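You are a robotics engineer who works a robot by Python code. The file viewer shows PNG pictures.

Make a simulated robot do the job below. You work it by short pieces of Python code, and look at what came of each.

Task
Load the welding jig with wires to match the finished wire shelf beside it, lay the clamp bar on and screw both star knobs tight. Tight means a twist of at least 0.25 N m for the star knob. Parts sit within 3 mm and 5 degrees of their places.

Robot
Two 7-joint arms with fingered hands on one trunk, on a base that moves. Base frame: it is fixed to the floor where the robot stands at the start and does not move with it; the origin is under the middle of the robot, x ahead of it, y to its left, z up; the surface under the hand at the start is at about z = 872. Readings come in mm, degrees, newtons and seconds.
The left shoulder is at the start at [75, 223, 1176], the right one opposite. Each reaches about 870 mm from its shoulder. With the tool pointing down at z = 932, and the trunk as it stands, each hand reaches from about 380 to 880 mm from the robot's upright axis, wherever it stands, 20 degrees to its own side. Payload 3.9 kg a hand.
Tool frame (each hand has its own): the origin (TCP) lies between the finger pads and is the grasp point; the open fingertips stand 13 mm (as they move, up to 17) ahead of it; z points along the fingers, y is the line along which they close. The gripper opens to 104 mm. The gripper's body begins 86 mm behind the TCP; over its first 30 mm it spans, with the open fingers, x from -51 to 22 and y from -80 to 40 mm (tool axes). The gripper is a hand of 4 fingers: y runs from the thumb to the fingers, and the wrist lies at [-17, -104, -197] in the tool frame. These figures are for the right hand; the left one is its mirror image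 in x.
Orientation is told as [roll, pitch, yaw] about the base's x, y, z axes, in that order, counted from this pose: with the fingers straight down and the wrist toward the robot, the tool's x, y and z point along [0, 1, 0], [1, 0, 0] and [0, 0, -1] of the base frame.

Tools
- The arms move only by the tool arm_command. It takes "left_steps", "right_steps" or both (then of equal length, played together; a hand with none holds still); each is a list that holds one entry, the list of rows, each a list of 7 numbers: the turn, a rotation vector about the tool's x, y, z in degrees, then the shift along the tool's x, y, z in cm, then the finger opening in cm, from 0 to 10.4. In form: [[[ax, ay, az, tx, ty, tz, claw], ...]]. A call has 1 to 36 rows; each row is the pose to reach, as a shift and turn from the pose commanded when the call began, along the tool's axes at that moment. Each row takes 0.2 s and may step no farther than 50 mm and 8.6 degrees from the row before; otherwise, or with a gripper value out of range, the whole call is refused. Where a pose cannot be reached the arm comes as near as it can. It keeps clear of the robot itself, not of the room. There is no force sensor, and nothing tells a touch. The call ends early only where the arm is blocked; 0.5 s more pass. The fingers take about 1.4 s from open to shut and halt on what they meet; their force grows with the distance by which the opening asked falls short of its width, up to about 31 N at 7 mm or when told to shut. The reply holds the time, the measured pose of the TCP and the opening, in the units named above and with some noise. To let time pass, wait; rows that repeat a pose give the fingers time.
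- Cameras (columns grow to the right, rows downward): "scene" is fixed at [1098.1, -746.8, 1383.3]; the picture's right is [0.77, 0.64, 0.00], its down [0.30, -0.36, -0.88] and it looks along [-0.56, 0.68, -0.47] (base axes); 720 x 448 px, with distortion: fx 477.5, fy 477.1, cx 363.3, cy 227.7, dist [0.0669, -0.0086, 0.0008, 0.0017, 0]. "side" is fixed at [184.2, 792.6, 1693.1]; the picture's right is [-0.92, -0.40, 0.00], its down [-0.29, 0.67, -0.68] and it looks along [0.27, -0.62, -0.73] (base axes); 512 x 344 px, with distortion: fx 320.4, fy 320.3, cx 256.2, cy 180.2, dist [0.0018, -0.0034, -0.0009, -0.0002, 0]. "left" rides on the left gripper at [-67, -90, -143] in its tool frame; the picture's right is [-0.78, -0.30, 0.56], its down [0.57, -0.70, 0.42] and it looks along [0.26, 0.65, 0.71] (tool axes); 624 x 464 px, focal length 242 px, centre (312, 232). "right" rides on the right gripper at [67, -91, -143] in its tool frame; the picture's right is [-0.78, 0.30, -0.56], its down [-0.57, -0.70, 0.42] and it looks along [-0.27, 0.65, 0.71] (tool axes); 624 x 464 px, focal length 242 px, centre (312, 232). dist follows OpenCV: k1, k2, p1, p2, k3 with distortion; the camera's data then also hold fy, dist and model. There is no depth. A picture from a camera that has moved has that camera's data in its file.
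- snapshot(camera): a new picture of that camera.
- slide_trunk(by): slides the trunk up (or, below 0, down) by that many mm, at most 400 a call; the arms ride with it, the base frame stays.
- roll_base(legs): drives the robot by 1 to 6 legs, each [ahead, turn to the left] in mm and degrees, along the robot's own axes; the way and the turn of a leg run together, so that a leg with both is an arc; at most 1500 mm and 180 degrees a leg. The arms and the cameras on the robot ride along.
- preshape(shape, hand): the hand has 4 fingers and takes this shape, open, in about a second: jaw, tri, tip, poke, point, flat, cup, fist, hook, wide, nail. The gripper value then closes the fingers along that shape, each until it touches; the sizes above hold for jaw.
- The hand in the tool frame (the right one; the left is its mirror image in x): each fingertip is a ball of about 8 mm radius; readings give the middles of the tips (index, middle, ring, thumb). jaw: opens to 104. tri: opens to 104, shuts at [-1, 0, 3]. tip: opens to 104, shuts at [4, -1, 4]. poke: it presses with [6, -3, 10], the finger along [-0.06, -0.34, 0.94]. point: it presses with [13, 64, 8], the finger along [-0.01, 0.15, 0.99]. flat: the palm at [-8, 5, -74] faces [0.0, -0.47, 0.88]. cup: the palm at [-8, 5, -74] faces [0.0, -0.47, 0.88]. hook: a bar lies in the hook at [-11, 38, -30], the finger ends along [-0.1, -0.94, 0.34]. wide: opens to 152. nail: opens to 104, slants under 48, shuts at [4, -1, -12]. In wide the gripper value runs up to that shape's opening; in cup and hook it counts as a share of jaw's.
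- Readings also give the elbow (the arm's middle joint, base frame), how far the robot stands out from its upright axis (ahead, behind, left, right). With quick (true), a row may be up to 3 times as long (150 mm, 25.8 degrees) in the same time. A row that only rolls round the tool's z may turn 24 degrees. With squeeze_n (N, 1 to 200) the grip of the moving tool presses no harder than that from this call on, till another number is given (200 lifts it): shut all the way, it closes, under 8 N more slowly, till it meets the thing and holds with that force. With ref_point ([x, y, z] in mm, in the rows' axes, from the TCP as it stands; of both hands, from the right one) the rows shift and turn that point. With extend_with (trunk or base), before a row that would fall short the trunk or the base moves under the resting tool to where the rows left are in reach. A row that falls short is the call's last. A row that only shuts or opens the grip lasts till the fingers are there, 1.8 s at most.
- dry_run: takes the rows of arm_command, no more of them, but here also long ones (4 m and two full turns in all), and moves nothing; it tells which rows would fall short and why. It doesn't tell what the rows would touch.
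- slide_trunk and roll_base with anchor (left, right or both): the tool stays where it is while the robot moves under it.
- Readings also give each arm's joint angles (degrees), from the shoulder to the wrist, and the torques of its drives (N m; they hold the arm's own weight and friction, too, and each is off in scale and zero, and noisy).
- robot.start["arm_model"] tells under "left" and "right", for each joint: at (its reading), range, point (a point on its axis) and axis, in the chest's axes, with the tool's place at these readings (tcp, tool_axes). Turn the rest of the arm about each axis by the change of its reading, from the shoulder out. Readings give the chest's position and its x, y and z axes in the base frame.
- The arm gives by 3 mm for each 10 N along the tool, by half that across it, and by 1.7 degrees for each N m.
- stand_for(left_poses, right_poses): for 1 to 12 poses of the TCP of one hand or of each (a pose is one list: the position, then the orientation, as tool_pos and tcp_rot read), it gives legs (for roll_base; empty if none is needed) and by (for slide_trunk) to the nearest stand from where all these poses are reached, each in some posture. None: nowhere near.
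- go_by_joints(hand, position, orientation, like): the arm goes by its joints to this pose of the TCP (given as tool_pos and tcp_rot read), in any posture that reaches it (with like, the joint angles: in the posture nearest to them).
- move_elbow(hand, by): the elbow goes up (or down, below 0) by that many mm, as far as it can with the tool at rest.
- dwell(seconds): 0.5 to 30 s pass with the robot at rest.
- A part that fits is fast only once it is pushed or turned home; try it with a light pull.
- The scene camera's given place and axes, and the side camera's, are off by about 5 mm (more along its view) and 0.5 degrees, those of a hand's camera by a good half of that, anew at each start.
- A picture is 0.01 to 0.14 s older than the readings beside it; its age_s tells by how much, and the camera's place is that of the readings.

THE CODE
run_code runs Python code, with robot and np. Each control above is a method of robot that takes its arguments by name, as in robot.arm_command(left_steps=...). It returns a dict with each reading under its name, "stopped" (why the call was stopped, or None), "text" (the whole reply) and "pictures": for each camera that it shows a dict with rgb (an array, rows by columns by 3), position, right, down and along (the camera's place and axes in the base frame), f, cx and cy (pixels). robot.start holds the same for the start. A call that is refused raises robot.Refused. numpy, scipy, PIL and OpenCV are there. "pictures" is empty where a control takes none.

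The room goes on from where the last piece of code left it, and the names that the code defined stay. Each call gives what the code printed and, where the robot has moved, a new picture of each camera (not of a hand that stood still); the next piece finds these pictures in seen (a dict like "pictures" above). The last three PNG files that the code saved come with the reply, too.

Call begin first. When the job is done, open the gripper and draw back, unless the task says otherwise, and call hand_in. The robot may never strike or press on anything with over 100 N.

Request:
begin()

```text
The code runs in /workdir/runs/start0.
clock: 0.0
left_tool_pos: [534.9, 286.1, 981.7]
left_tcp_rot: [0.0, 0.0, 0.0]
left_gripper_width: 103.8
left_shape: jaw
left_fingertips: [[-12.4, 58.9, 3.1], [11.1, 59.8, 3.8], [35.2, 59.7, 0.2], [0.0, -59.9, 0.5]]
left_joint angles: [14.5, 34.5, -2.1, 127.6, 28.7, -98.7, 25.3]
left_joint torques: [14.64, 5.73, 4.94, 4.38, -0.85, 0.82, -0.06]
left_elbow: [171.7, 381.0, 951.4]
right_tool_pos: [496.5, -96.2, 1104.8]
right_tcp_rot: [-0.1, 0.0, 0.1]
right_gripper_width: 103.5
right_shape: jaw
right_fingertips: [[11.5, 59.6, 3.4], [-9.9, 59.5, 3.7], [-34.8, 59.5, -0.4], [0.3, -59.2, 1.1]]
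right_joint angles: [71.0, 65.7, -40.3, 117.2, -111.7, 94.7, -119.4]
right_joint torques: [9.07, 2.53, 10.24, -2.04, 0.17, -0.49, 0.1]
right_elbow: [295.9, -426.9, 1205.3]
trunk travel left (down, up): [-628.0, 312.0]
robot x, y, heading: [2.0, 2.2, 0.2]
stands out: [612.0, 235.0, 456.0, 500.0]
chest position: [0.5, -0.0, 1176.3]
chest axes: [[1.0, 0.0, -0.0002], [0.0, 1.0, 0.0], [0.0002, 0.0, 1.0]]
at 0 s; pictures: scene, right, left, side
```

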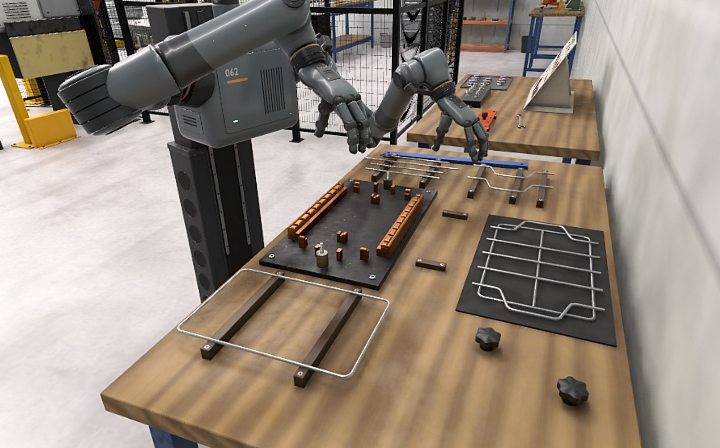

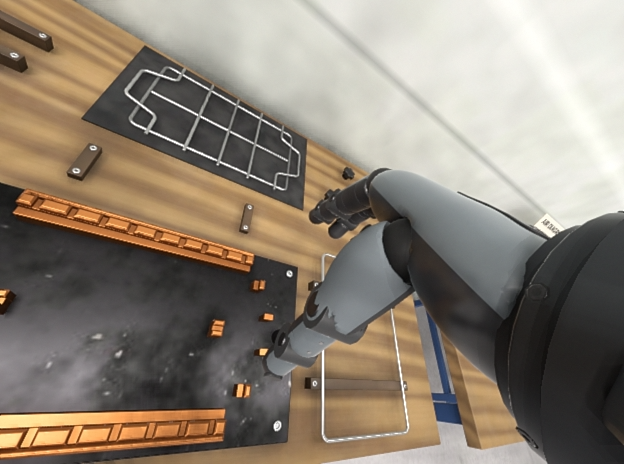

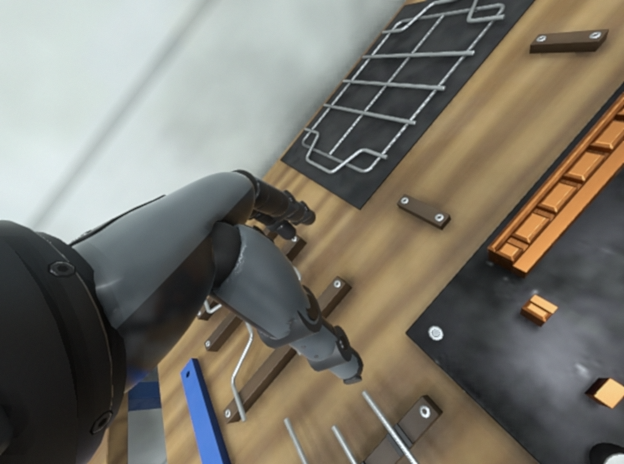

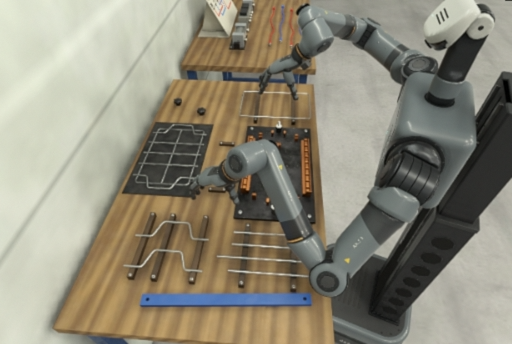

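```python
import cv2, json, time
from PIL import Image
st=robot.start
print(st.keys())
print(st['arm_model'])
for k,p in st['pictures'].items():
    print(k,{a:(b if a!='rgb' else b.shape) for a,b in p.items()})
def save(name,rgb,box=None,s=1):
    im=Image.fromarray(rgb)
    if box: im=im.crop(box)
    if s!=1: im=im.resize((int(im.width*s),int(im.height*s)),Image.BICUBIC)
    im.save(name)
save('a.png',st['pictures']['scene']['rgb'],(160,130,640,430),3)
save('b.png',st['pictures']['side']['rgb'],(90,70,350,330),4)
```

```text
dict_keys(['stopped', 'text', 'clock', 'left_tool_pos', 'left_tcp_rot', 'left_gripper_width', 'left_shape', 'left_fingertips', 'left_joint angles', 'left_joint torques', 'left_elbow', 'right_tool_pos', 'right_tcp_rot', 'right_gripper_width', 'right_shape', 'right_fingertips', 'right_joint angles', 'right_joint torques', 'right_elbow', 'trunk travel left (down, up)', 'robot x, y, heading', 'stands out', 'chest position', 'chest axes', 'pictures', 'arm_model'])
{'left': {'at': [14.48, 34.48, -2.13, 127.62, 28.71, -98.69, 25.34], 'range': [[-66.0, 170.0], [-23.0, 147.0], [-147.0, 147.0], [2.0, 144.0], [-164.0, 164.0], [-115.0, 115.0], [-172.0, 172.0]], 'point': [[69.8, 153.5, 0.1], [74.9, 222.8, 0.7], [95.7, 271.2, -68.3], [172.9, 380.8, -222.8], [264.1, 346.0, -165.8], [429.5, 303.5, 2.7], [462.6, 303.5, -41.3]], 'axis': [[0.0001, -0.9553, -0.2955], [0.9682, -0.0739, 0.239], [-0.2389, -0.5572, 0.7953], [0.0384, -0.8237, -0.5657], [-0.6227, 0.423, -0.6583], [-0.3418, -0.9038, -0.2575], [-0.6018, 0.0, 0.7987]], 'slides': [False, False, False, False, False, False, False], 'tcp': [533.9, 286.7, -193.9], 'tool_axes': [[-0.0001, 1.0, 0.0], [1.0, 0.0001, 0.0], [0.0, 0.0, -1.0]]}, 'right': {'at': [71.04, 65.7, -40.27, 117.21, -111.66, 94.69, -119.39], 'range':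 [[-66.0, 170.0], [-23.0, 147.0], [-147.0, 147.0], [2.0, 144.0], [-164.0, 164.0], [-115.0, 115.0], [-172.0, 172.0]], 'point': [[69.8, -153.6, 0.1], [89.2, -219.0, 13.3], [143.6, -286.6, 14.7], [291.4, -427.2, 30.2], [354.8, -345.3, 75.5], [391.1, -113.8, 126.6], [424.2, -113.8, 82.7]], 'axis': [[-0.0001, -0.9553, 0.2955], [-0.3248, -0.2795, -0.9036], [0.6265, -0.7793, 0.0158], [-0.3307, -0.2474, 0.9107], [0.3413, 0.8684, 0.3598], [-0.6957, 0.4908, -0.5246], [0.6021, 0.0, -0.7984]], 'slides': [False, False, False, False, False, False, False], 'tcp': [495.6, -97.0, -69.9], 'tool_axes': [[0.0, 1.0, -0.0001], [1.0, 0.0, 0.0003], [0.0003, -0.0001, -1.0]]}}
scene {'position': array([1098.1, -746.8, 1383.3]), 'right': array([0.7686, 0.6397, 0.    ]), 'down': array([ 0.3023, -0.3633, -0.8813]), 'along': array([-0.5637,  0.6774, -0.4726]), 'f': 477.5, 'cx': 363.3, 'cy': 227.7, 'fy': 477.1, 'dist': array([ 0.0669, -0.0086,  0.0008,  0.0017,  0.    ]), 'model': 'radial', 'age_s': 0.082, 'rgb': (448, 720, 3)}
right {'position': array([ 405.8,  -29.3, 1249.3]), 'right': array([ 0.2982, -0.775 ,  0.5572]), 'down': array([-0.6993, -0.5747, -0.4251]), 'along': array([ 0.6497, -0.2628, -0.7133]), 'f': 242.5, 'cx': 312.0, 'cy': 232.0, 'age_s': 0.043, 'rgb': (464, 624, 3)}
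left {'position': array([ 446. ,  221. , 1123.8]), 'right': array([-0.2955, -0.776 , -0.5572]), 'down': array([-0.7016,  0.5722, -0.4248]), 'along': array([ 0.6484,  0.2655, -0.7135]), 'f': 242.5, 'cx': 312.0, 'cy': 232.0, 'age_s': 0.037, 'rgb': (464, 624, 3)}
side {'position': array([ 184.2,  792.6, 1693.1]), 'right': array([-0.9168, -0.3993,  0.    ]), 'down': array([-0.2927,  0.6721, -0.6802]), 'along': array([ 0.2716, -0.6236, -0.733 ]), 'f': 320.4, 'cx': 256.2, 'cy': 180.2, 'fy': 320.3, 'dist': array([ 0.0018, -0.0034, -0.0009, -0.0002,  0.    ]), 'model': 'radial', 'age_s': 0.057, 'rgb': (344, 512, 3)}
at 0 s; pictures: a.png, b.png
```

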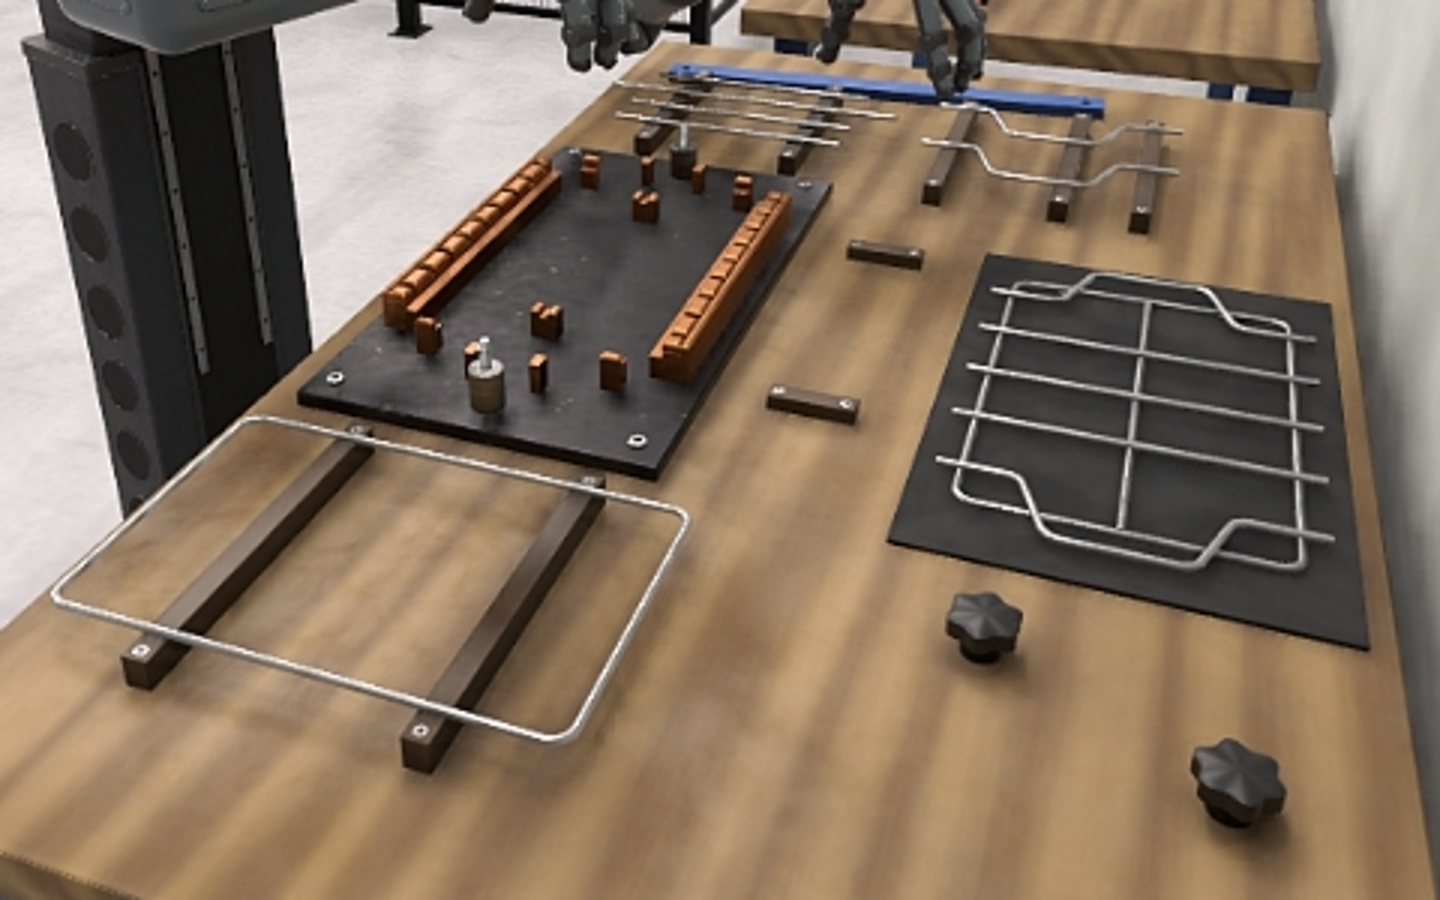

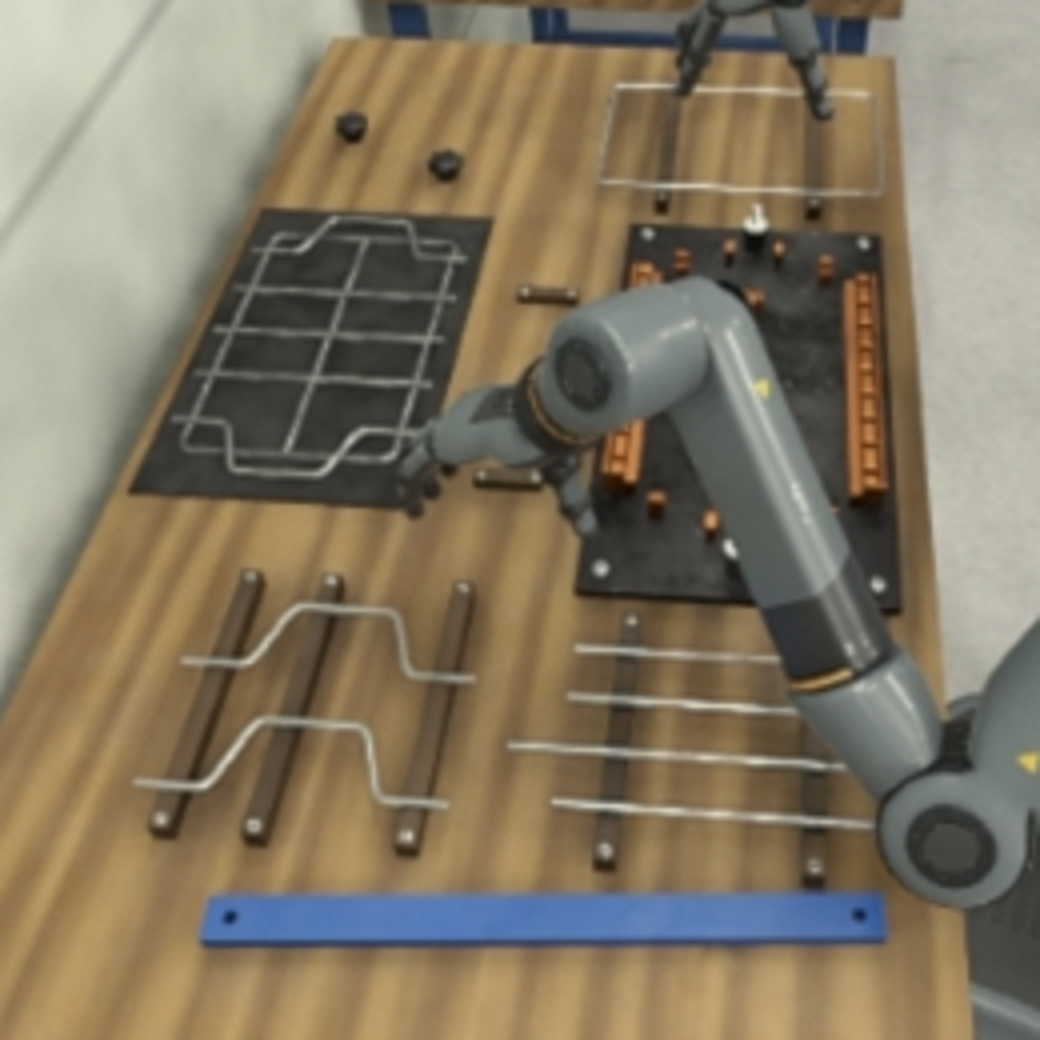

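```python
lib = r'''
import numpy as np, cv2, time
from PIL import Image, ImageDraw
from scipy.spatial.transform import Rotation as Rot
R0=np.array([[0,1,0],[1,0,0],[0,0,-1.]]).T
def rpy2R(r): return Rot.from_euler('xyz',r,degrees=True).as_matrix()@R0
def R2rpy(R): return Rot.from_matrix(R@R0.T).as_euler('xyz',degrees=True)
def camR(c):
    M=np.array([c['right'],c['down'],c['along']],float)
    u,s,v=np.linalg.svd(M); return u@v
def proj(c,P):
    P=np.asarray(P,float); sh=P.shape[:-1]
    q=(P.reshape(-1,3)-c['position'])@camR(c).T
    z=np.where(q[:,2]>1,q[:,2],np.nan)
    x=q[:,0]/z;y=q[:,1]/z
    d=c.get('dist')
    if d is not None:
        r2=x*x+y*y; k=1+d[0]*r2+d[1]*r2**2+d[4]*r2**3
        k=np.where(r2>2,np.nan,k)
        x,y=x*k+2*d[2]*x*y+d[3]*(r2+2*x*x), y*k+d[2]*(r2+2*y*y)+2*d[3]*x*y
    return np.stack([c['f']*x+c['cx'],c.get('fy',c['f'])*y+c['cy']],-1).reshape(sh+(2,))
def ray(c,uv):
    uv=np.asarray(uv,float)
    K=np.array([[c['f'],0,c['cx']],[0,c.get('fy',c['f']),c['cy']],[0,0,1]])
    d=c.get('dist')
    if d is not None: xy=cv2.undistortPoints(uv.reshape(1,1,2),K,np.array(d,float)).ravel()
    else: xy=(uv-[c['cx'],c['cy']])/c['f']
    r=camR(c).T@np.array([xy[0],xy[1],1]); return r/np.linalg.norm(r)
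def onz(c,uv,z):
    r=ray(c,uv); p=np.array(c['position'],float); return p+r*(z-p[2])/r[2]
def tri(obs):
    A=np.zeros((3,3));b=np.zeros(3)
    for c,uv in obs:
        r=ray(c,uv); M=np.eye(3)-np.outer(r,r); A+=M;b+=M@c['position']
    P=np.linalg.solve(A,b)
    return P,[np.round(proj(c,P)-uv,1).tolist() for c,uv in obs]
def ortho(c,xr,yr,z,s=2,grid=50,marks=None):
    # picture: up=+x, left=+y
    xs=np.arange(xr[1],xr[0],-1/s); ys=np.arange(yr[1],yr[0],-1/s)
    Y,X=np.meshgrid(ys,xs)
    uv=np.nan_to_num(proj(c,np.stack([X,Y,np.full_like(X,z)],-1)),nan=-10).astype(np.float32)
    im=cv2.remap(c['rgb'],uv[...,0],uv[...,1],cv2.INTER_CUBIC)
    im=np.ascontiguousarray(im)
    if grid:
        ov=im.copy()
        for x in np.arange(np.ceil(xr[0]/grid)*grid,xr[1],grid):
            v=int(round((xr[1]-x)*s)); cv2.line(ov,(0,v),(im.shape[1],v),(0,255,255),1)
        for y in np.arange(np.ceil(yr[0]/grid)*grid,yr[1],grid):
            u=int(round((yr[1]-y)*s)); cv2.line(ov,(u,0),(u,im.shape[0]),(0,255,255),1)
        im=cv2.addWeighted(im,0.7,ov,0.3,0)
        for x in np.arange(np.ceil(xr[0]/grid)*grid,xr[1],grid):
            v=int(round((xr[1]-x)*s)); cv2.putText(im,str(int(x)),(2,v-2),0,0.4,(0,255,0),1)
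        for y in np.arange(np.ceil(yr[0]/grid)*grid,yr[1],grid):
            u=int(round((yr[1]-y)*s)); cv2.putText(im,str(int(y)),(u+2,12),0,0.4,(0,255,0),1)
    if marks is not None:
        for m in marks:
            cv2.drawMarker(im,(int(round((yr[1]-m[1])*s)),int(round((xr[1]-m[0])*s))),(255,0,255),0,10,1)
    return im
def save(name,rgb,box=None,s=1):
    im=Image.fromarray(rgb)
    if box: im=im.crop(box)
    if s!=1: im=im.resize((int(im.width*s),int(im.height*s)),Image.BICUBIC)
    im.save(name)
'''
open('lib.py','w').write(lib); exec(lib)
np.set_printoptions(precision=1,suppress=True,linewidth=160)
P0=st['pictures']; sc,sd,rc,lc=P0['scene'],P0['side'],P0['right'],P0['left']
def S(u,v): return (160+(u+.5)/3-.5,130+(v+.5)/3-.5)
def D(u,v): return (90+(u+.5)/4-.5,70+(v+.5)/4-.5)
print(tri([(sc,S(637,440)),(sd,D(647,233)),(rc,(289,273))]))
print(tri([(sc,S(335,378)),(sd,D(864,243)),(rc,(277,426))]))
print(tri([(sc,S(805,185)),(sd,D(600,568)),(lc,(435,333))]))
print(tri([(sc,S(574,152)),(sd,D(877,584))]))
print('mat',tri([(sc,S(890,540)),(sd,D(493,218)),(rc,(302,214))]))
print('mat',tri([(sc,S(987,255)),(lc,(361,209)),(rc,(82,119))]))
save('a.png',ortho(sc,(250,950),(-600,650),885,1.1))
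save('b.png',ortho(sd,(250,950),(-600,650),885,1.1))
```

```text
(array([ 626.5, -158.5,  876.6]), [[-1.4, -1.0], [-1.5, 0.2], [0.2, 1.9]])
(array([ 419. , -230.9,  875.4]), [[-2.5, -1.0], [-1.8, 0.5], [-0.6, 2.2]])
(array([487.8, 244.6, 873.8]), [[-1.8, -0.0], [-2.0, -0.2], [1.4, 2.4]])
(array([278.8, 174.6, 874.2]), [[-2.2, -0.8], [-2.0, 0.7]])
mat (array([ 789.9, -133. ,  862. ]), [[-3.5, 0.2], [-0.7, 0.5], [0.8, -1.5]])
mat (array([664.8, 242.7, 862.4]), [[-1.3, 0.1], [-2.4, 1.2], [2.8, 0.5]])
at 0 s; pictures: a.png, b.png
```

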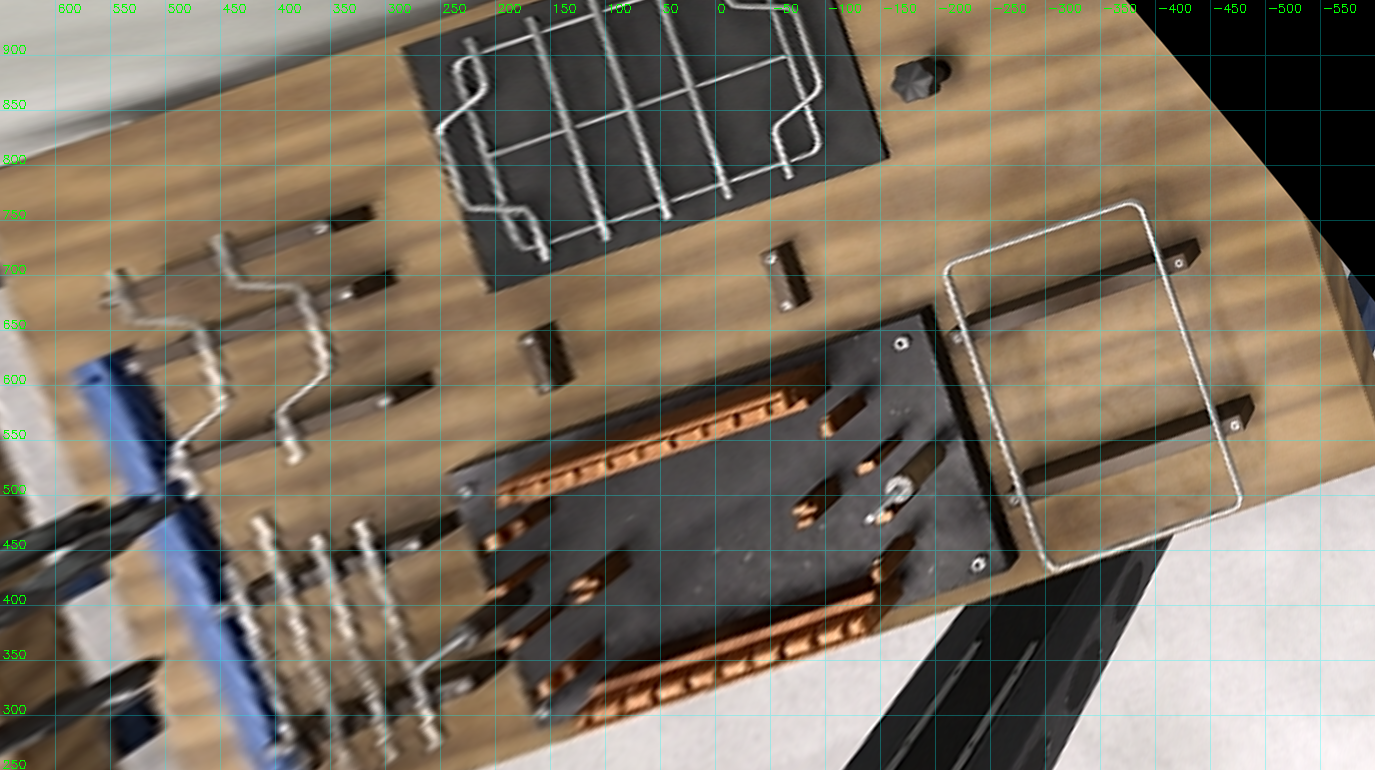

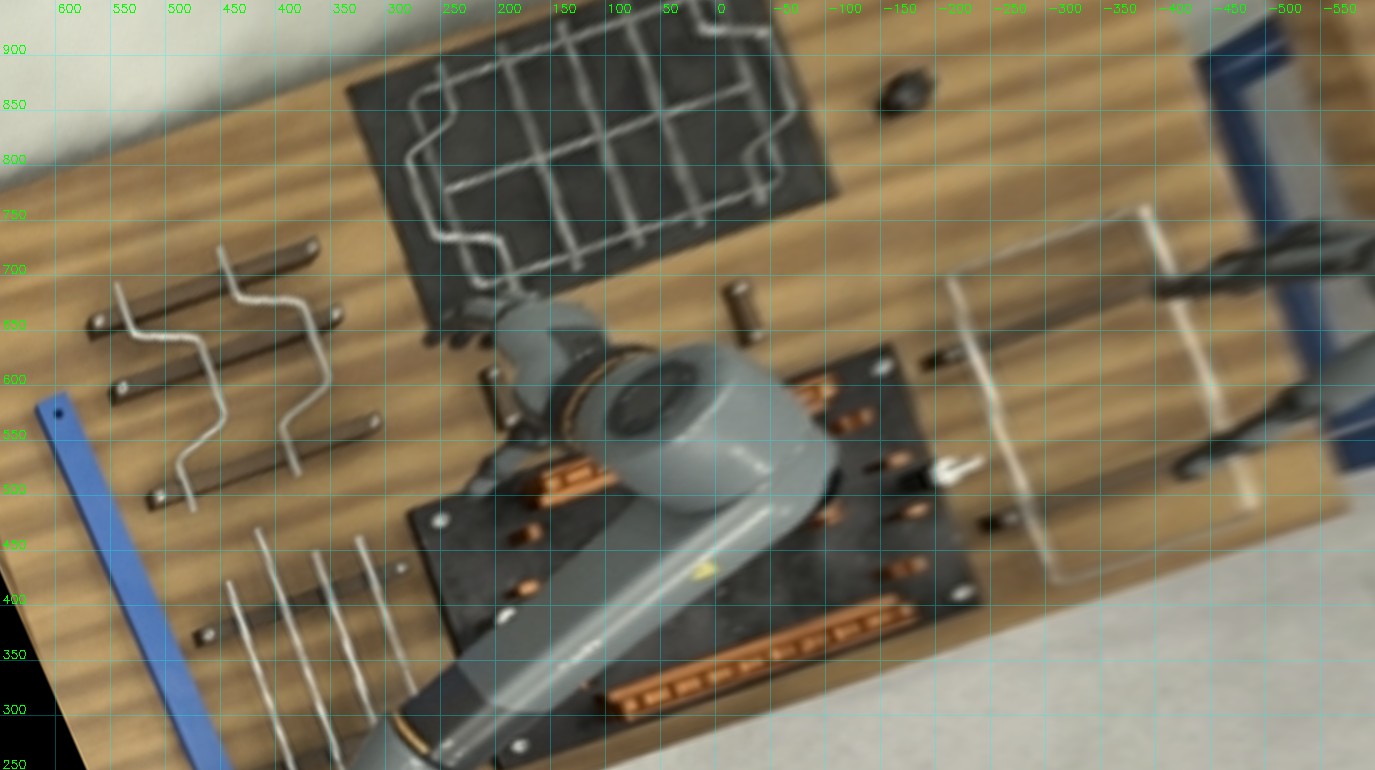

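```python
lib2 = r'''
HANDS=('left','right')
LOG=[]      # stored pictures
last=None
CMD={}; GRIP={}
def meas(h,r=None):
    r=r or last
    return np.array(r[h+'_tool_pos'],float), rpy2R(r[h+'_tcp_rot'])
def note(r):
    global last
    last=r
    if r.get('stopped'): print('STOPPED:',r['stopped'])
    return r
def show(h=None):
    for k in ([h] if h else HANDS):
        print(k,'pos',np.array(last[k+'_tool_pos']),'rot',last[k+'_tcp_rot'],'w',last[k+'_gripper_width'],'q',np.array(last[k+'_joint angles']),'elb',np.array(last[k+'_elbow']))
def sync(h): CMD[h]=meas(h)
def rows_for(h,poses,grips):
    p0,Rc=CMD[h]; out=[]
    for (p,R),g in zip(poses,grips):
        rv=Rot.from_matrix(Rc.T@R).as_rotvec(degrees=True)
        out.append([*map(float,rv),*map(float,Rc.T@(p-p0)/10),float(g)/10])
    return out
def interp(a,b,n):
    rv=Rot.from_matrix(b[1]@a[1].T).as_rotvec()
    return [(a[0]+(b[0]-a[0])*t,Rot.from_rotvec(rv*t).as_matrix()@a[1]) for t in np.arange(1,n+1)/n]
def nsteps(a,b,mm,deg):
    return max(1,int(np.ceil(np.linalg.norm(b[0]-a[0])/mm)),int(np.ceil(np.degrees(Rot.from_matrix(b[1]@a[1].T).magnitude())/deg)))
def play(paths,grips=None,**kw):
    grips=grips or {}
    n=len(next(iter(paths.values())))
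    for i in range(0,n,36):
        a={}
        for h,ps in paths.items():
            g=grips.get(h,GRIP[h]); g=[g]*n if np.isscalar(g) else g
            a[h+'_steps']=[rows_for(h,ps[i:i+36],g[i:i+36])]
            GRIP[h]=g[i:i+36][-1]
        r=note(robot.arm_command(**a,**kw))
        bad=False
        for h,ps in paths.items():
            CMD[h]=ps[i:i+36][-1]
            m=meas(h); e=np.linalg.norm(m[0]-CMD[h][0]); ea=np.degrees(Rot.from_matrix(m[1]@CMD[h][1].T).magnitude())
            if r.get('stopped') or e>8 or ea>4:
                print('OFF',h,round(e,1),round(ea,1)); bad=True
        if bad:
            print(r['text'][:600])
            for h in paths: sync(h)
            raise RuntimeError('move fell short')
    return r
def move(h,p=None,R=None,g=None,mm=30,deg=7,**kw):
    tgt=(CMD[h][0] if p is None else np.array(p,float), CMD[h][1] if R is None else R)
    ps=interp(CMD[h],tgt,nsteps(CMD[h],tgt,mm,deg))
    return play({h:ps},{} if g is None else {h:g},**kw)
def move2(L,Rr,g=None,mm=30,deg=7,**kw):
    n=max(nsteps(CMD['left'],L,mm,deg),nsteps(CMD['right'],Rr,mm,deg))
    return play({'left':interp(CMD['left'],L,n),'right':interp(CMD['right'],Rr,n)},{} if g is None else {'left':g,'right':g},**kw)
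def dry(h,tg):
    ps=[];a=CMD[h]
    r=robot.dry_run(**{h+'_steps':[rows_for(h,tg,[GRIP[h]]*len(tg))]})
    return r['text']
def snap(cam,tag=''):
    r=note(robot.snapshot(camera=cam)); c=dict(r['pictures'][cam]); c['cam']=cam; c['tag']=tag
    c['tool']={h:meas(h,r) for h in HANDS}; c['tips']={h:np.array(r[h+'_fingertips']) for h in HANDS}
    LOG.append(c); c['id']=len(LOG)-1
    return c
'''
open('lib2.py','w').write(lib2); exec(lib2)
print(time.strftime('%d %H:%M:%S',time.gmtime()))
rs=[]
for i in range(6):
    c=snap('right'); rs.append(last['right_tool_pos']+last['right_tcp_rot']+last['left_tool_pos']+last['left_tcp_rot']+list(c['position']))
rs=np.array(rs); np.set_printoptions(precision=2); print(rs.mean(0),rs.std(0)); print(last['text'])
for h in HANDS: GRIP[h]=104
CMD['right']=(rs.mean(0)[:3],rpy2R(rs.mean(0)[3:6])); CMD['left']=(rs.mean(0)[6:9],rpy2R(rs.mean(0)[9:12]))
for c in LOG:
    p,R=c['tool']['right']; print(R.T@(c['position']-p), R.T@c['along'])
```

```text
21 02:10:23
Traceback (most recent call last):
  File "code3", line 72, in <module>
    c=snap('right'); rs.append(last['right_tool_pos']+last['right_tcp_rot']+last['left_tool_pos']+last['left_tcp_rot']+list(c['position']))
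KeyError: 'left_tool_pos'
at 0 s; pictures: none, as the robot has not moved
```

```python
print(last.keys()); print(last['text'])
```

```text
dict_keys(['stopped', 'text', 'taken', 'pictures'])
taken
at 0 s; pictures: none, as the robot has not moved
```

```python
lib3=r'''
def snap(cam,tag=''):
    r=robot.snapshot(camera=cam); c=dict(r['pictures'][cam]); c['cam']=cam; c['tag']=tag
    c['tool']={h:meas(h) for h in HANDS}; c['cmd']=dict(CMD); c['tips']={h:np.array(last[h+'_fingertips']) for h in HANDS}
    LOG.append(c); c['id']=len(LOG)-1
    return c
def dwell(s=0.5): return note(robot.dwell(seconds=s))
'''
open('lib3.py','w').write(lib3); exec(lib3)
rs=[]
for i in range(6):
    dwell(); c=snap('right'); rs.append(last['right_tool_pos']+last['right_tcp_rot']+last['left_tool_pos']+last['left_tcp_rot']+list(c['position']))
rs=np.array(rs); np.set_printoptions(precision=2); print(rs.mean(0),rs.std(0)); print(last['text'])
for h in HANDS: GRIP[h]=104
CMD['right']=(rs.mean(0)[:3],rpy2R(rs.mean(0)[3:6])); CMD['left']=(rs.mean(0)[6:9],rpy2R(rs.mean(0)[9:12]))
for c in LOG:
    p,R=c['tool']['right']; print(R.T@(c['position']-p), R.T@c['along'],c['position'],c['along'])
```

```text
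[ 496.5   -96.2  1104.78   -0.1     0.      0.1   534.9   286.15  981.72    0.      0.      0.    405.8   -29.3  1249.32] [0.   0.   0.04 0.   0.   0.   0.   0.05 0.04 0.   0.   0.   0.   0.   0.04]
clock: 3.1
left_tool_pos: [534.9, 286.2, 981.7]
left_tcp_rot: [0.0, 0.0, 0.0]
left_gripper_width: 103.8
left_shape: jaw
left_fingertips: [[-12.4, 58.9, 3.1], [11.1, 59.8, 3.8], [35.2, 59.7, 0.2], [0.0, -59.9, 0.5]]
left_joint angles: [14.5, 34.5, -2.1, 127.6, 28.7, -98.7, 25.3]
left_joint torques: [14.79, 5.96, 4.96, 4.33, -0.84, 0.83, -0.05]
left_elbow: [171.7, 381.0, 951.4]
right_tool_pos: [496.5, -96.2, 1104.8]
right_tcp_rot: [-0.1, 0.0, 0.1]
right_gripper_width: 103.5
right_shape: jaw
right_fingertips: [[11.5, 59.6, 3.4], [-9.9, 59.5, 3.7], [-34.8, 59.5, -0.4], [0.3, -59.2, 1.1]]
right_joint angles: [71.0, 65.7, -40.3, 117.2, -111.7, 94.7, -119.4]
right_joint torques: [8.4, 2.93, 10.03, -2.17, 0.17, -0.54, 0.13]
right_elbow: [295.9, -426.9, 1205.3]
trunk travel left (down, up): [-628.0, 312.0]
robot x, y, heading: [2.0, 2.2, 0.2]
stands out: [612.0, 235.0, 456.0, 500.0]
chest position: [0.5, -0.0, 1176.3]
chest axes: [[1.0, 0.0, -0.0002], [0.0, 1.0, 0.0], [0.0002, 0.0, 1.0]]
[  66.81  -90.58 -144.72] [-0.26  0.65  0.71] [ 405.8  -29.3 1249.3] [ 0.65 -0.26 -0.71]
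[  66.81  -90.58 -144.62] [-0.26  0.65  0.71] [ 405.8  -29.3 1249.3] [ 0.65 -0.26 -0.71]
[  66.81  -90.58 -144.72] [-0.26  0.65  0.71] [ 405.8  -29.3 1249.4] [ 0.65 -0.26 -0.71]
[  66.81  -90.58 -144.62] [-0.26  0.65  0.71] [ 405.8  -29.3 1249.3] [ 0.65 -0.26 -0.71]
[  66.81  -90.58 -144.62] [-0.26  0.65  0.71] [ 405.8  -29.3 1249.3] [ 0.65 -0.26 -0.71]
[  66.81  -90.58 -144.62] [-0.26  0.65  0.71] [ 405.8  -29.3 1249.3] [ 0.65 -0.26 -0.71]
at 3 s; pictures: scene, side
```

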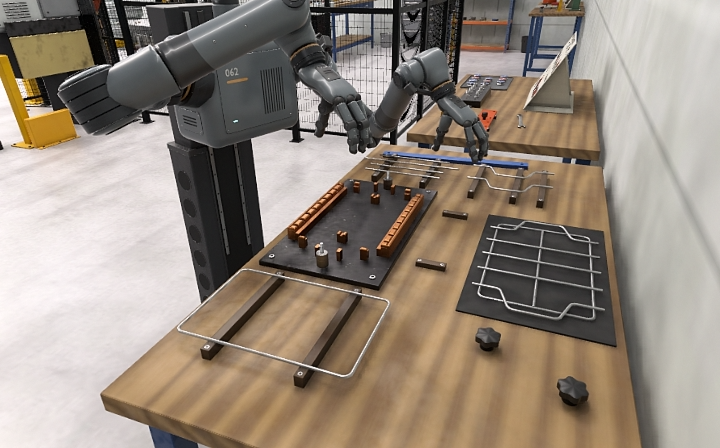

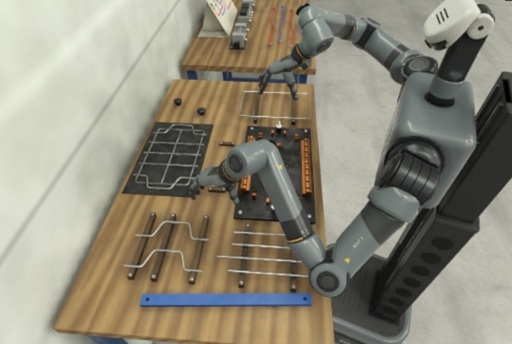

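```python
JO=np.array([453,7.5,0.]); JY=19.0
def Rz(a): return Rot.from_euler('z',a,degrees=True).as_matrix()
def J(u,v,z): return JO+Rz(JY)@np.array([u,v,z],float)
def toJ(P): return (np.asarray(P)-JO)@Rz(JY)
def JR(yaw=0,pitch=0,roll=0): return rpy2R([roll,pitch,yaw+JY])
print(toJ(tri([(sc,S(985,612)),(sd,D(446,160))])[0]), toJ(tri([(sc,S(1238,768)),(sd,D(351,123))])[0]))
print('stud',toJ(tri([(sc,S(485,339)),(sd,D(758,205))])[0]))
note(robot.slide_trunk(by=120)); show()
for h in HANDS: sync(h)
for pit in (0,15,30,40):
    print(pit,dry('right',[(J(-20,-150,1020),JR(0,pit))]))
```

```text
[ 335.1  -313.32  885.36] [ 454.66 -377.12  884.44]
stud [  -1.38 -204.62  922.99]
left pos [ 534.4  286.2 1100.1] rot [0.0, 0.1, 0.0] w 103.8 q [ 14.5  34.5  -2.1 127.7  28.7 -98.8  25.4] elb [ 174.8  381.7 1073.8]
right pos [ 496.8  -96.6 1225.8] rot [-0.1, 0.0, 0.1] w 103.5 q [  71.1   65.8  -40.2  117.1 -111.5   94.8 -119.5] elb [ 292.5 -428.9 1324.6]
0 every row is in reach
right fingertips at the last pose, as now bent (base frame): [[534.0, -110.0, 1017.0], [542.0, -132.0, 1016.0], [550.0, -155.0, 1020.0], [425.0, -160.0, 1019.0]]
15 every row is in reach
right fingertips at the last pose, as now bent (base frame): [[531.0, -111.0, 1002.0], [539.0, -133.0, 1000.0], [548.0, -155.0, 1004.0], [427.0, -160.0, 1034.0]]
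30 every row is in reach
right fingertips at the last pose, as now bent (base frame): [[525.0, -113.0, 988.0], [533.0, -135.0, 986.0], [542.0, -157.0, 990.0], [432.0, -158.0, 1049.0]]
40 every row is in reach
right fingertips at the last pose, as now bent (base frame): [[519.0, -115.0, 980.0], [526.0, -137.0, 978.0], [537.0, -159.0, 981.0], [438.0, -156.0, 1057.0]]
at 5 s; pictures: scene, right, left, side
```

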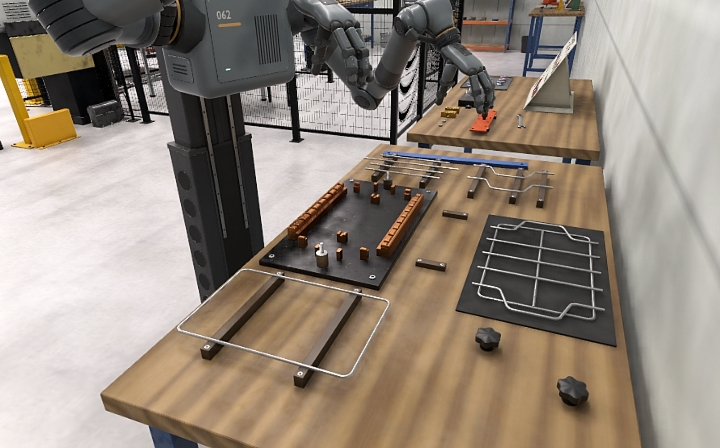

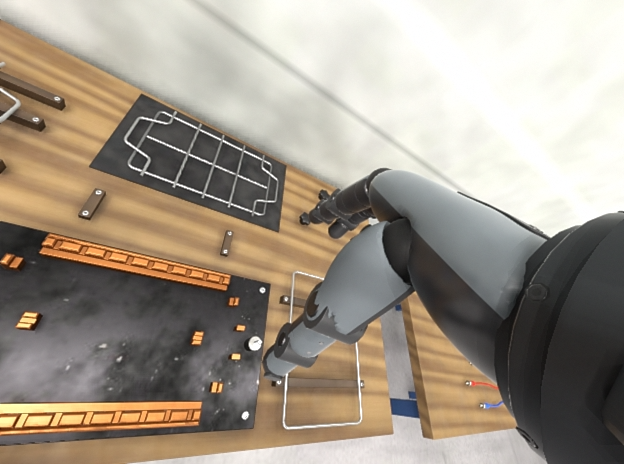

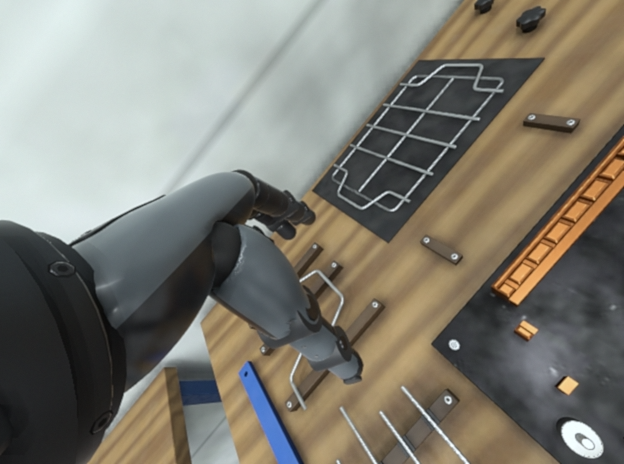

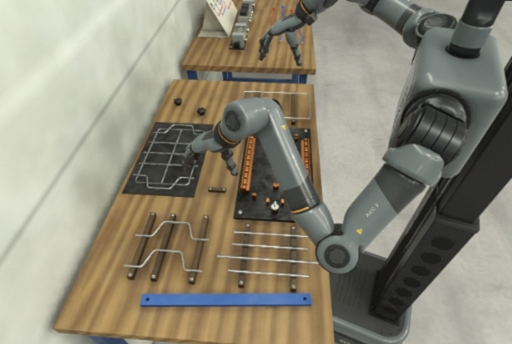

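```python
CMD['left']=(np.array([534.4,286.3,1101.3]),rpy2R([0,0,0])); CMD['right']=(np.array([496.3,-96.6,1225.6]),rpy2R([0,0,0]))
ERR={'left':[],'right':[]}
def logerr(h):
    m=meas(h); ERR[h].append(np.r_[m[0]-CMD[h][0],Rot.from_matrix(m[1]@CMD[h][1].T).as_rotvec(degrees=True),CMD[h][0]])
    return ERR[h][-1][:6]
def orthoJ(c,ur,vr,z,s=2,grid=50,marks=None):
    c2=dict(c); c2['position']=toJ(c['position'])
    for k in ('right','down','along'): c2[k]=np.array(c[k])@Rz(JY)
    return ortho(c2,ur,vr,z,s,grid,marks)
V=[]
for (u,v,z,yaw,pit) in [(-20,-270,985,0,20),(0,-170,975,0,20),(0,-70,975,0,20)]:
    move('right',J(u,v,z),JR(yaw,pit)); dwell(); print(logerr('right')); V.append(snap('right')); show('right')
for c,n in zip(V,'abc'): save(n+'.png',c['rgb'],s=2)
print([c['id'] for c in V])
```

```text
[ 0.41 -0.5  -0.1  -0.23 -0.19  0.  ]
right pos [ 522.4 -254.8  984.9] rot [-0.3, 19.9, 18.9] w 103.5 q [  42.9   73.5  -48.8   96.  -102.5   66.5 -168.6] elb [ 221.4 -475.7 1256.5]
[-0.85  1.04 -0.7  -0.23 -0.19  0.  ]
right pos [ 507.5 -152.2  974.3] rot [-0.3, 19.9, 18.9] w 103.5 q [  48.7   62.2  -53.5  100.4 -112.4   71.5 -153. ] elb [ 261.8 -438.9 1230. ]
[ 0.11 -0.21  0.6  -0.23 -0.19  0.  ]
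right pos [475.9 -58.9 975.6] rot [-0.3, 19.9, 18.9] w 103.5 q [  54.    50.7  -57.9  103.5 -119.4   77.8 -138.9] elb [ 302.3 -393.1 1214.1]
[6, 7, 8]
at 12 s; pictures: scene, right, side, a.png, b.png, c.png
```

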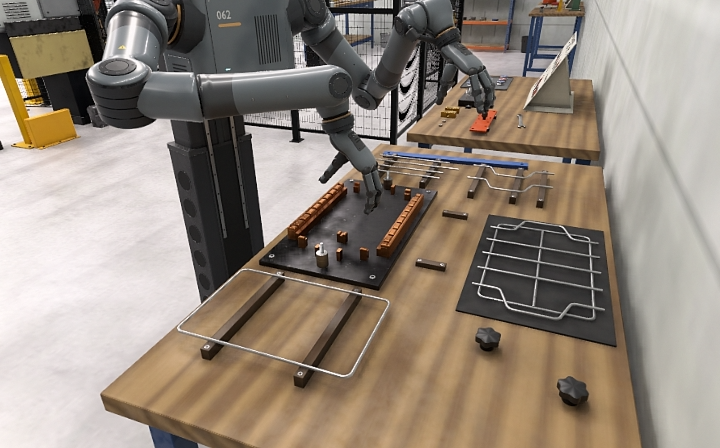

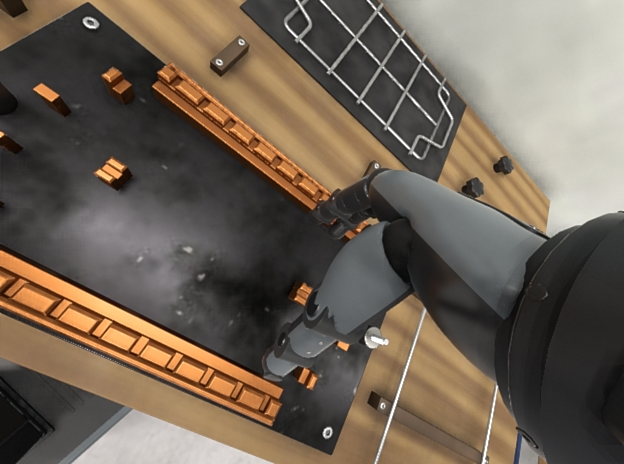

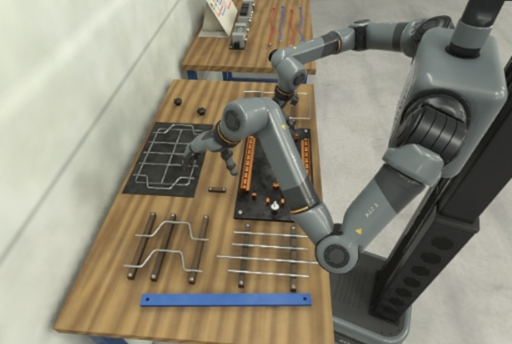

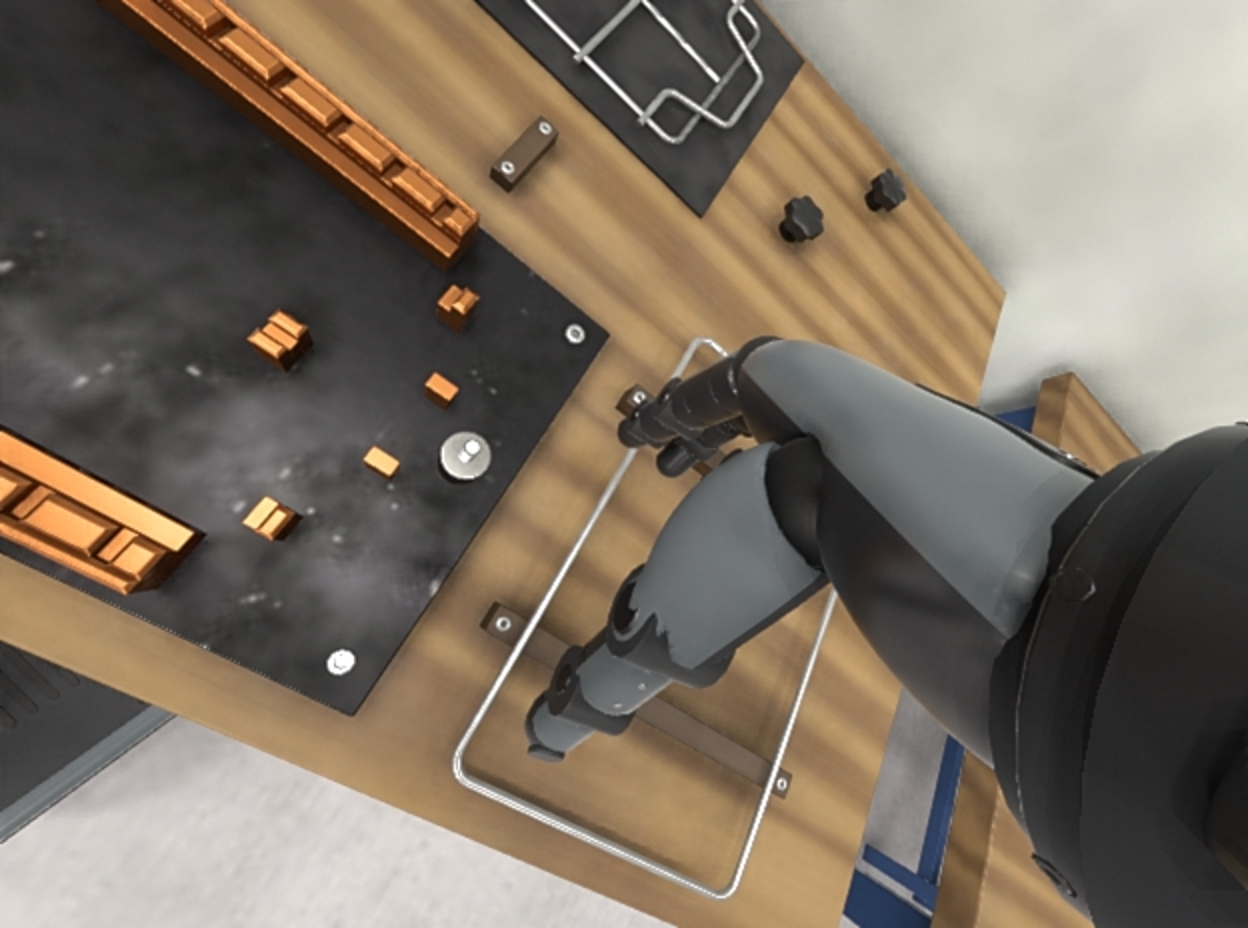

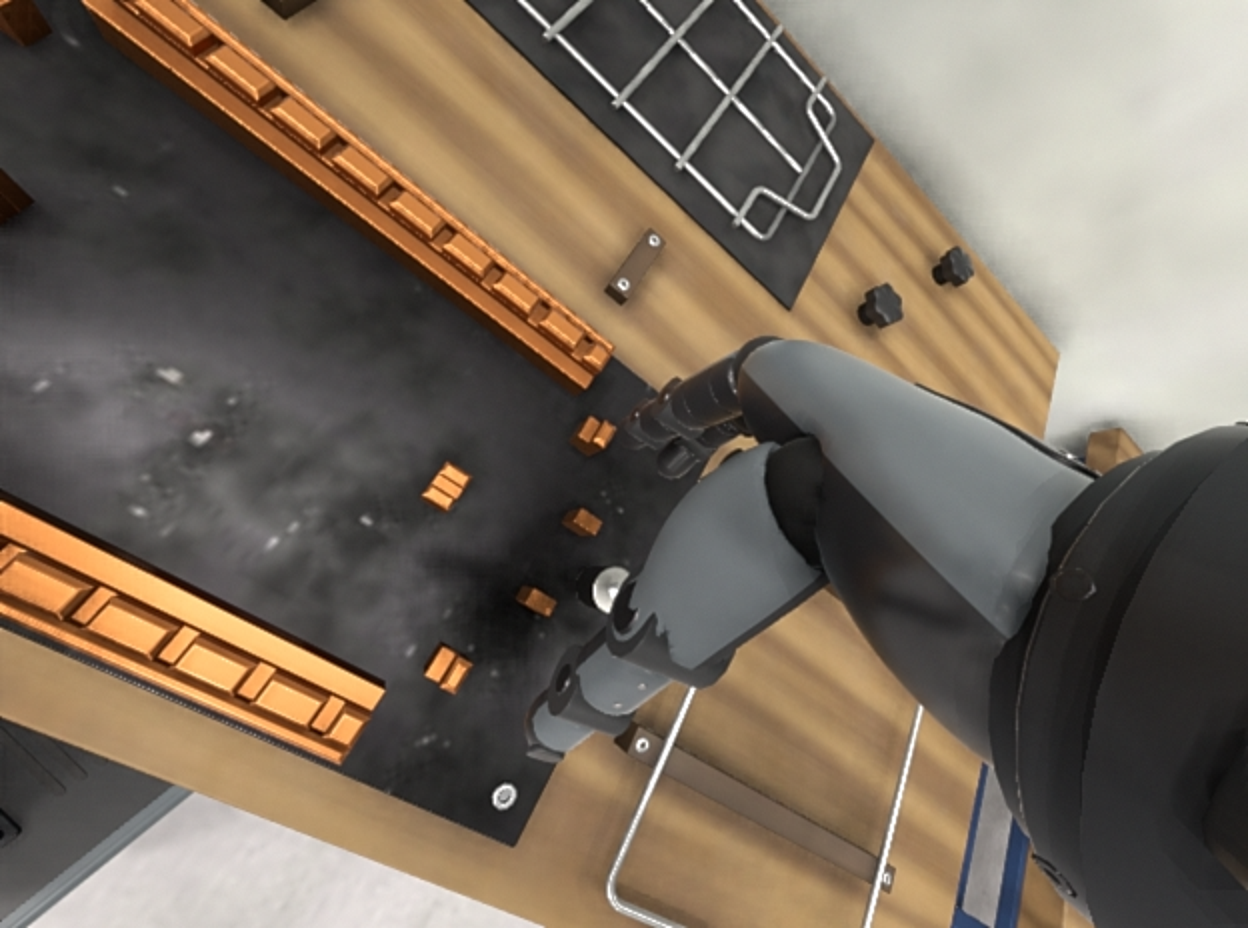

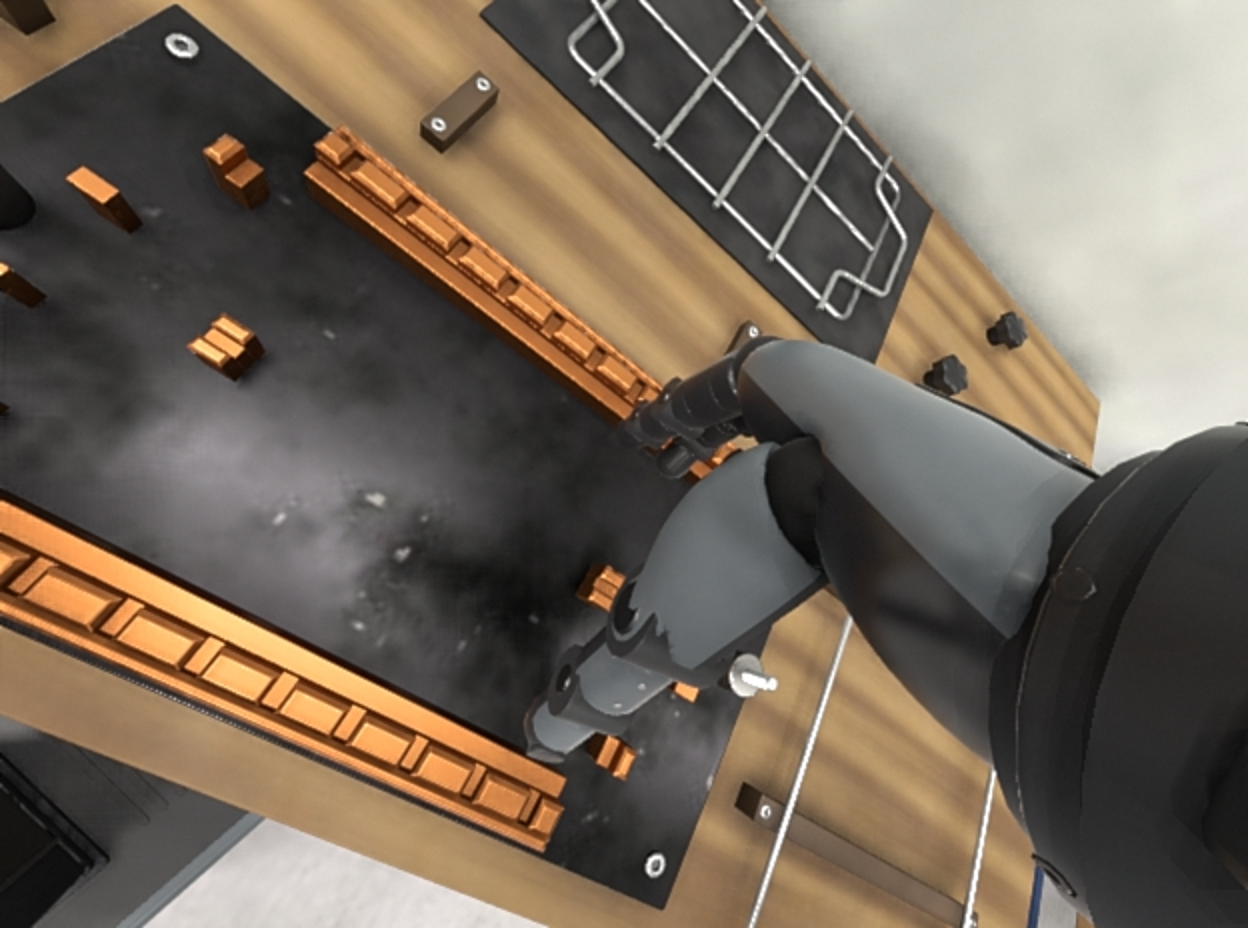

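```python
print(dry('left',[(J(20,480,1080),JR(0,10))]))
move('left',J(20,480,1080),JR(0,10)); dwell(); print(logerr('left')); snap('left'); show('left')
V=[]
for (u,v,z,yaw,pit) in [(0,30,985,0,20),(0,130,985,0,20),(280,50,975,0,15),(290,-70,975,0,15)]:
    t=dry('right',[(J(u,v,z),JR(yaw,pit))])
    if not t.startswith('every'): print(t); continue
    move('right',J(u,v,z),JR(yaw,pit)); dwell(); print(logerr('right')); V.append(snap('right')); show('right')
for c,n in zip(V[-3:],'abc'): save(n+'.png',c['rgb'],s=2)
print([c['id'] for c in V])
```

```text
every row is in reach
left fingertips at the last pose, as now bent (base frame): [[374.0, 476.0, 1067.0], [367.0, 498.0, 1066.0], [360.0, 521.0, 1070.0], [259.0, 449.0, 1090.0]]
[ 0.36 -0.26 -0.3   0.22 -0.03 -0.03]
left pos [ 316.   467.6 1079.7] rot [0.2, 9.9, 19.0] w 103.8 q [ -24.7   34.3   39.7  143.8   47.6 -103.1   18.5] elb [ -31.7  393.7 1084.1]
[-0.93 -1.07  0.3  -0.15 -0.16  0.17]
right pos [442.3  34.8 985.3] rot [-0.2, 19.9, 19.1] w 103.5 q [  59.3   36.   -60.9  101.3 -124.5   84.7 -127.8] elb [ 338.9 -325.7 1203.6]
[ 0.02  1.08  0.7  -0.15 -0.16  0.17]
right pos [410.7 131.5 985.7] rot [-0.2, 19.9, 19.1] w 103.5 q [  64.5   19.2  -64.    92.3 -128.5   88.2 -120.1] elb [ 356.5 -236.7 1195.6]
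right hand would fall short: row 1 (row 1: joint 4, 7 at its end (1 is at the shoulder); short by 45.0 mm and 1.0 degrees; no clear posture reaches the last pose from here; it does with the base 100.0 mm ahead and 0.0 to the left; it does with the tool turned by [26.0, -13.0, -5.0] degrees about the base axes; with extend_with the robot looks for a place from which the rows are in reach)
right fingertips at the last pose, as now bent (base frame): [[750.0, 175.0, 957.0], [758.0, 154.0, 956.0], [767.0, 131.0, 959.0], [646.0, 127.0, 990.0]]
right hand would fall short: row 1 (row 1: joint 7 at its end (1 is at the shoulder); short by 54.0 mm and 1.0 degrees; no clear posture reaches the last pose from here; it does with the base 100.0 mm ahead and 0.0 to the left; it does with the tool turned by [10.0, -28.0, 0.0] degrees about the base axes; with extend_with the robot looks for a place from which the rows are in reach)
right fingertips at the last pose, as now bent (base frame): [[799.0, 65.0, 957.0], [807.0, 44.0, 956.0], [816.0, 21.0, 959.0], [694.0, 16.0, 990.0]]
[10, 11]
at 19 s; pictures: scene, right, left, side, a.png, b.png
```

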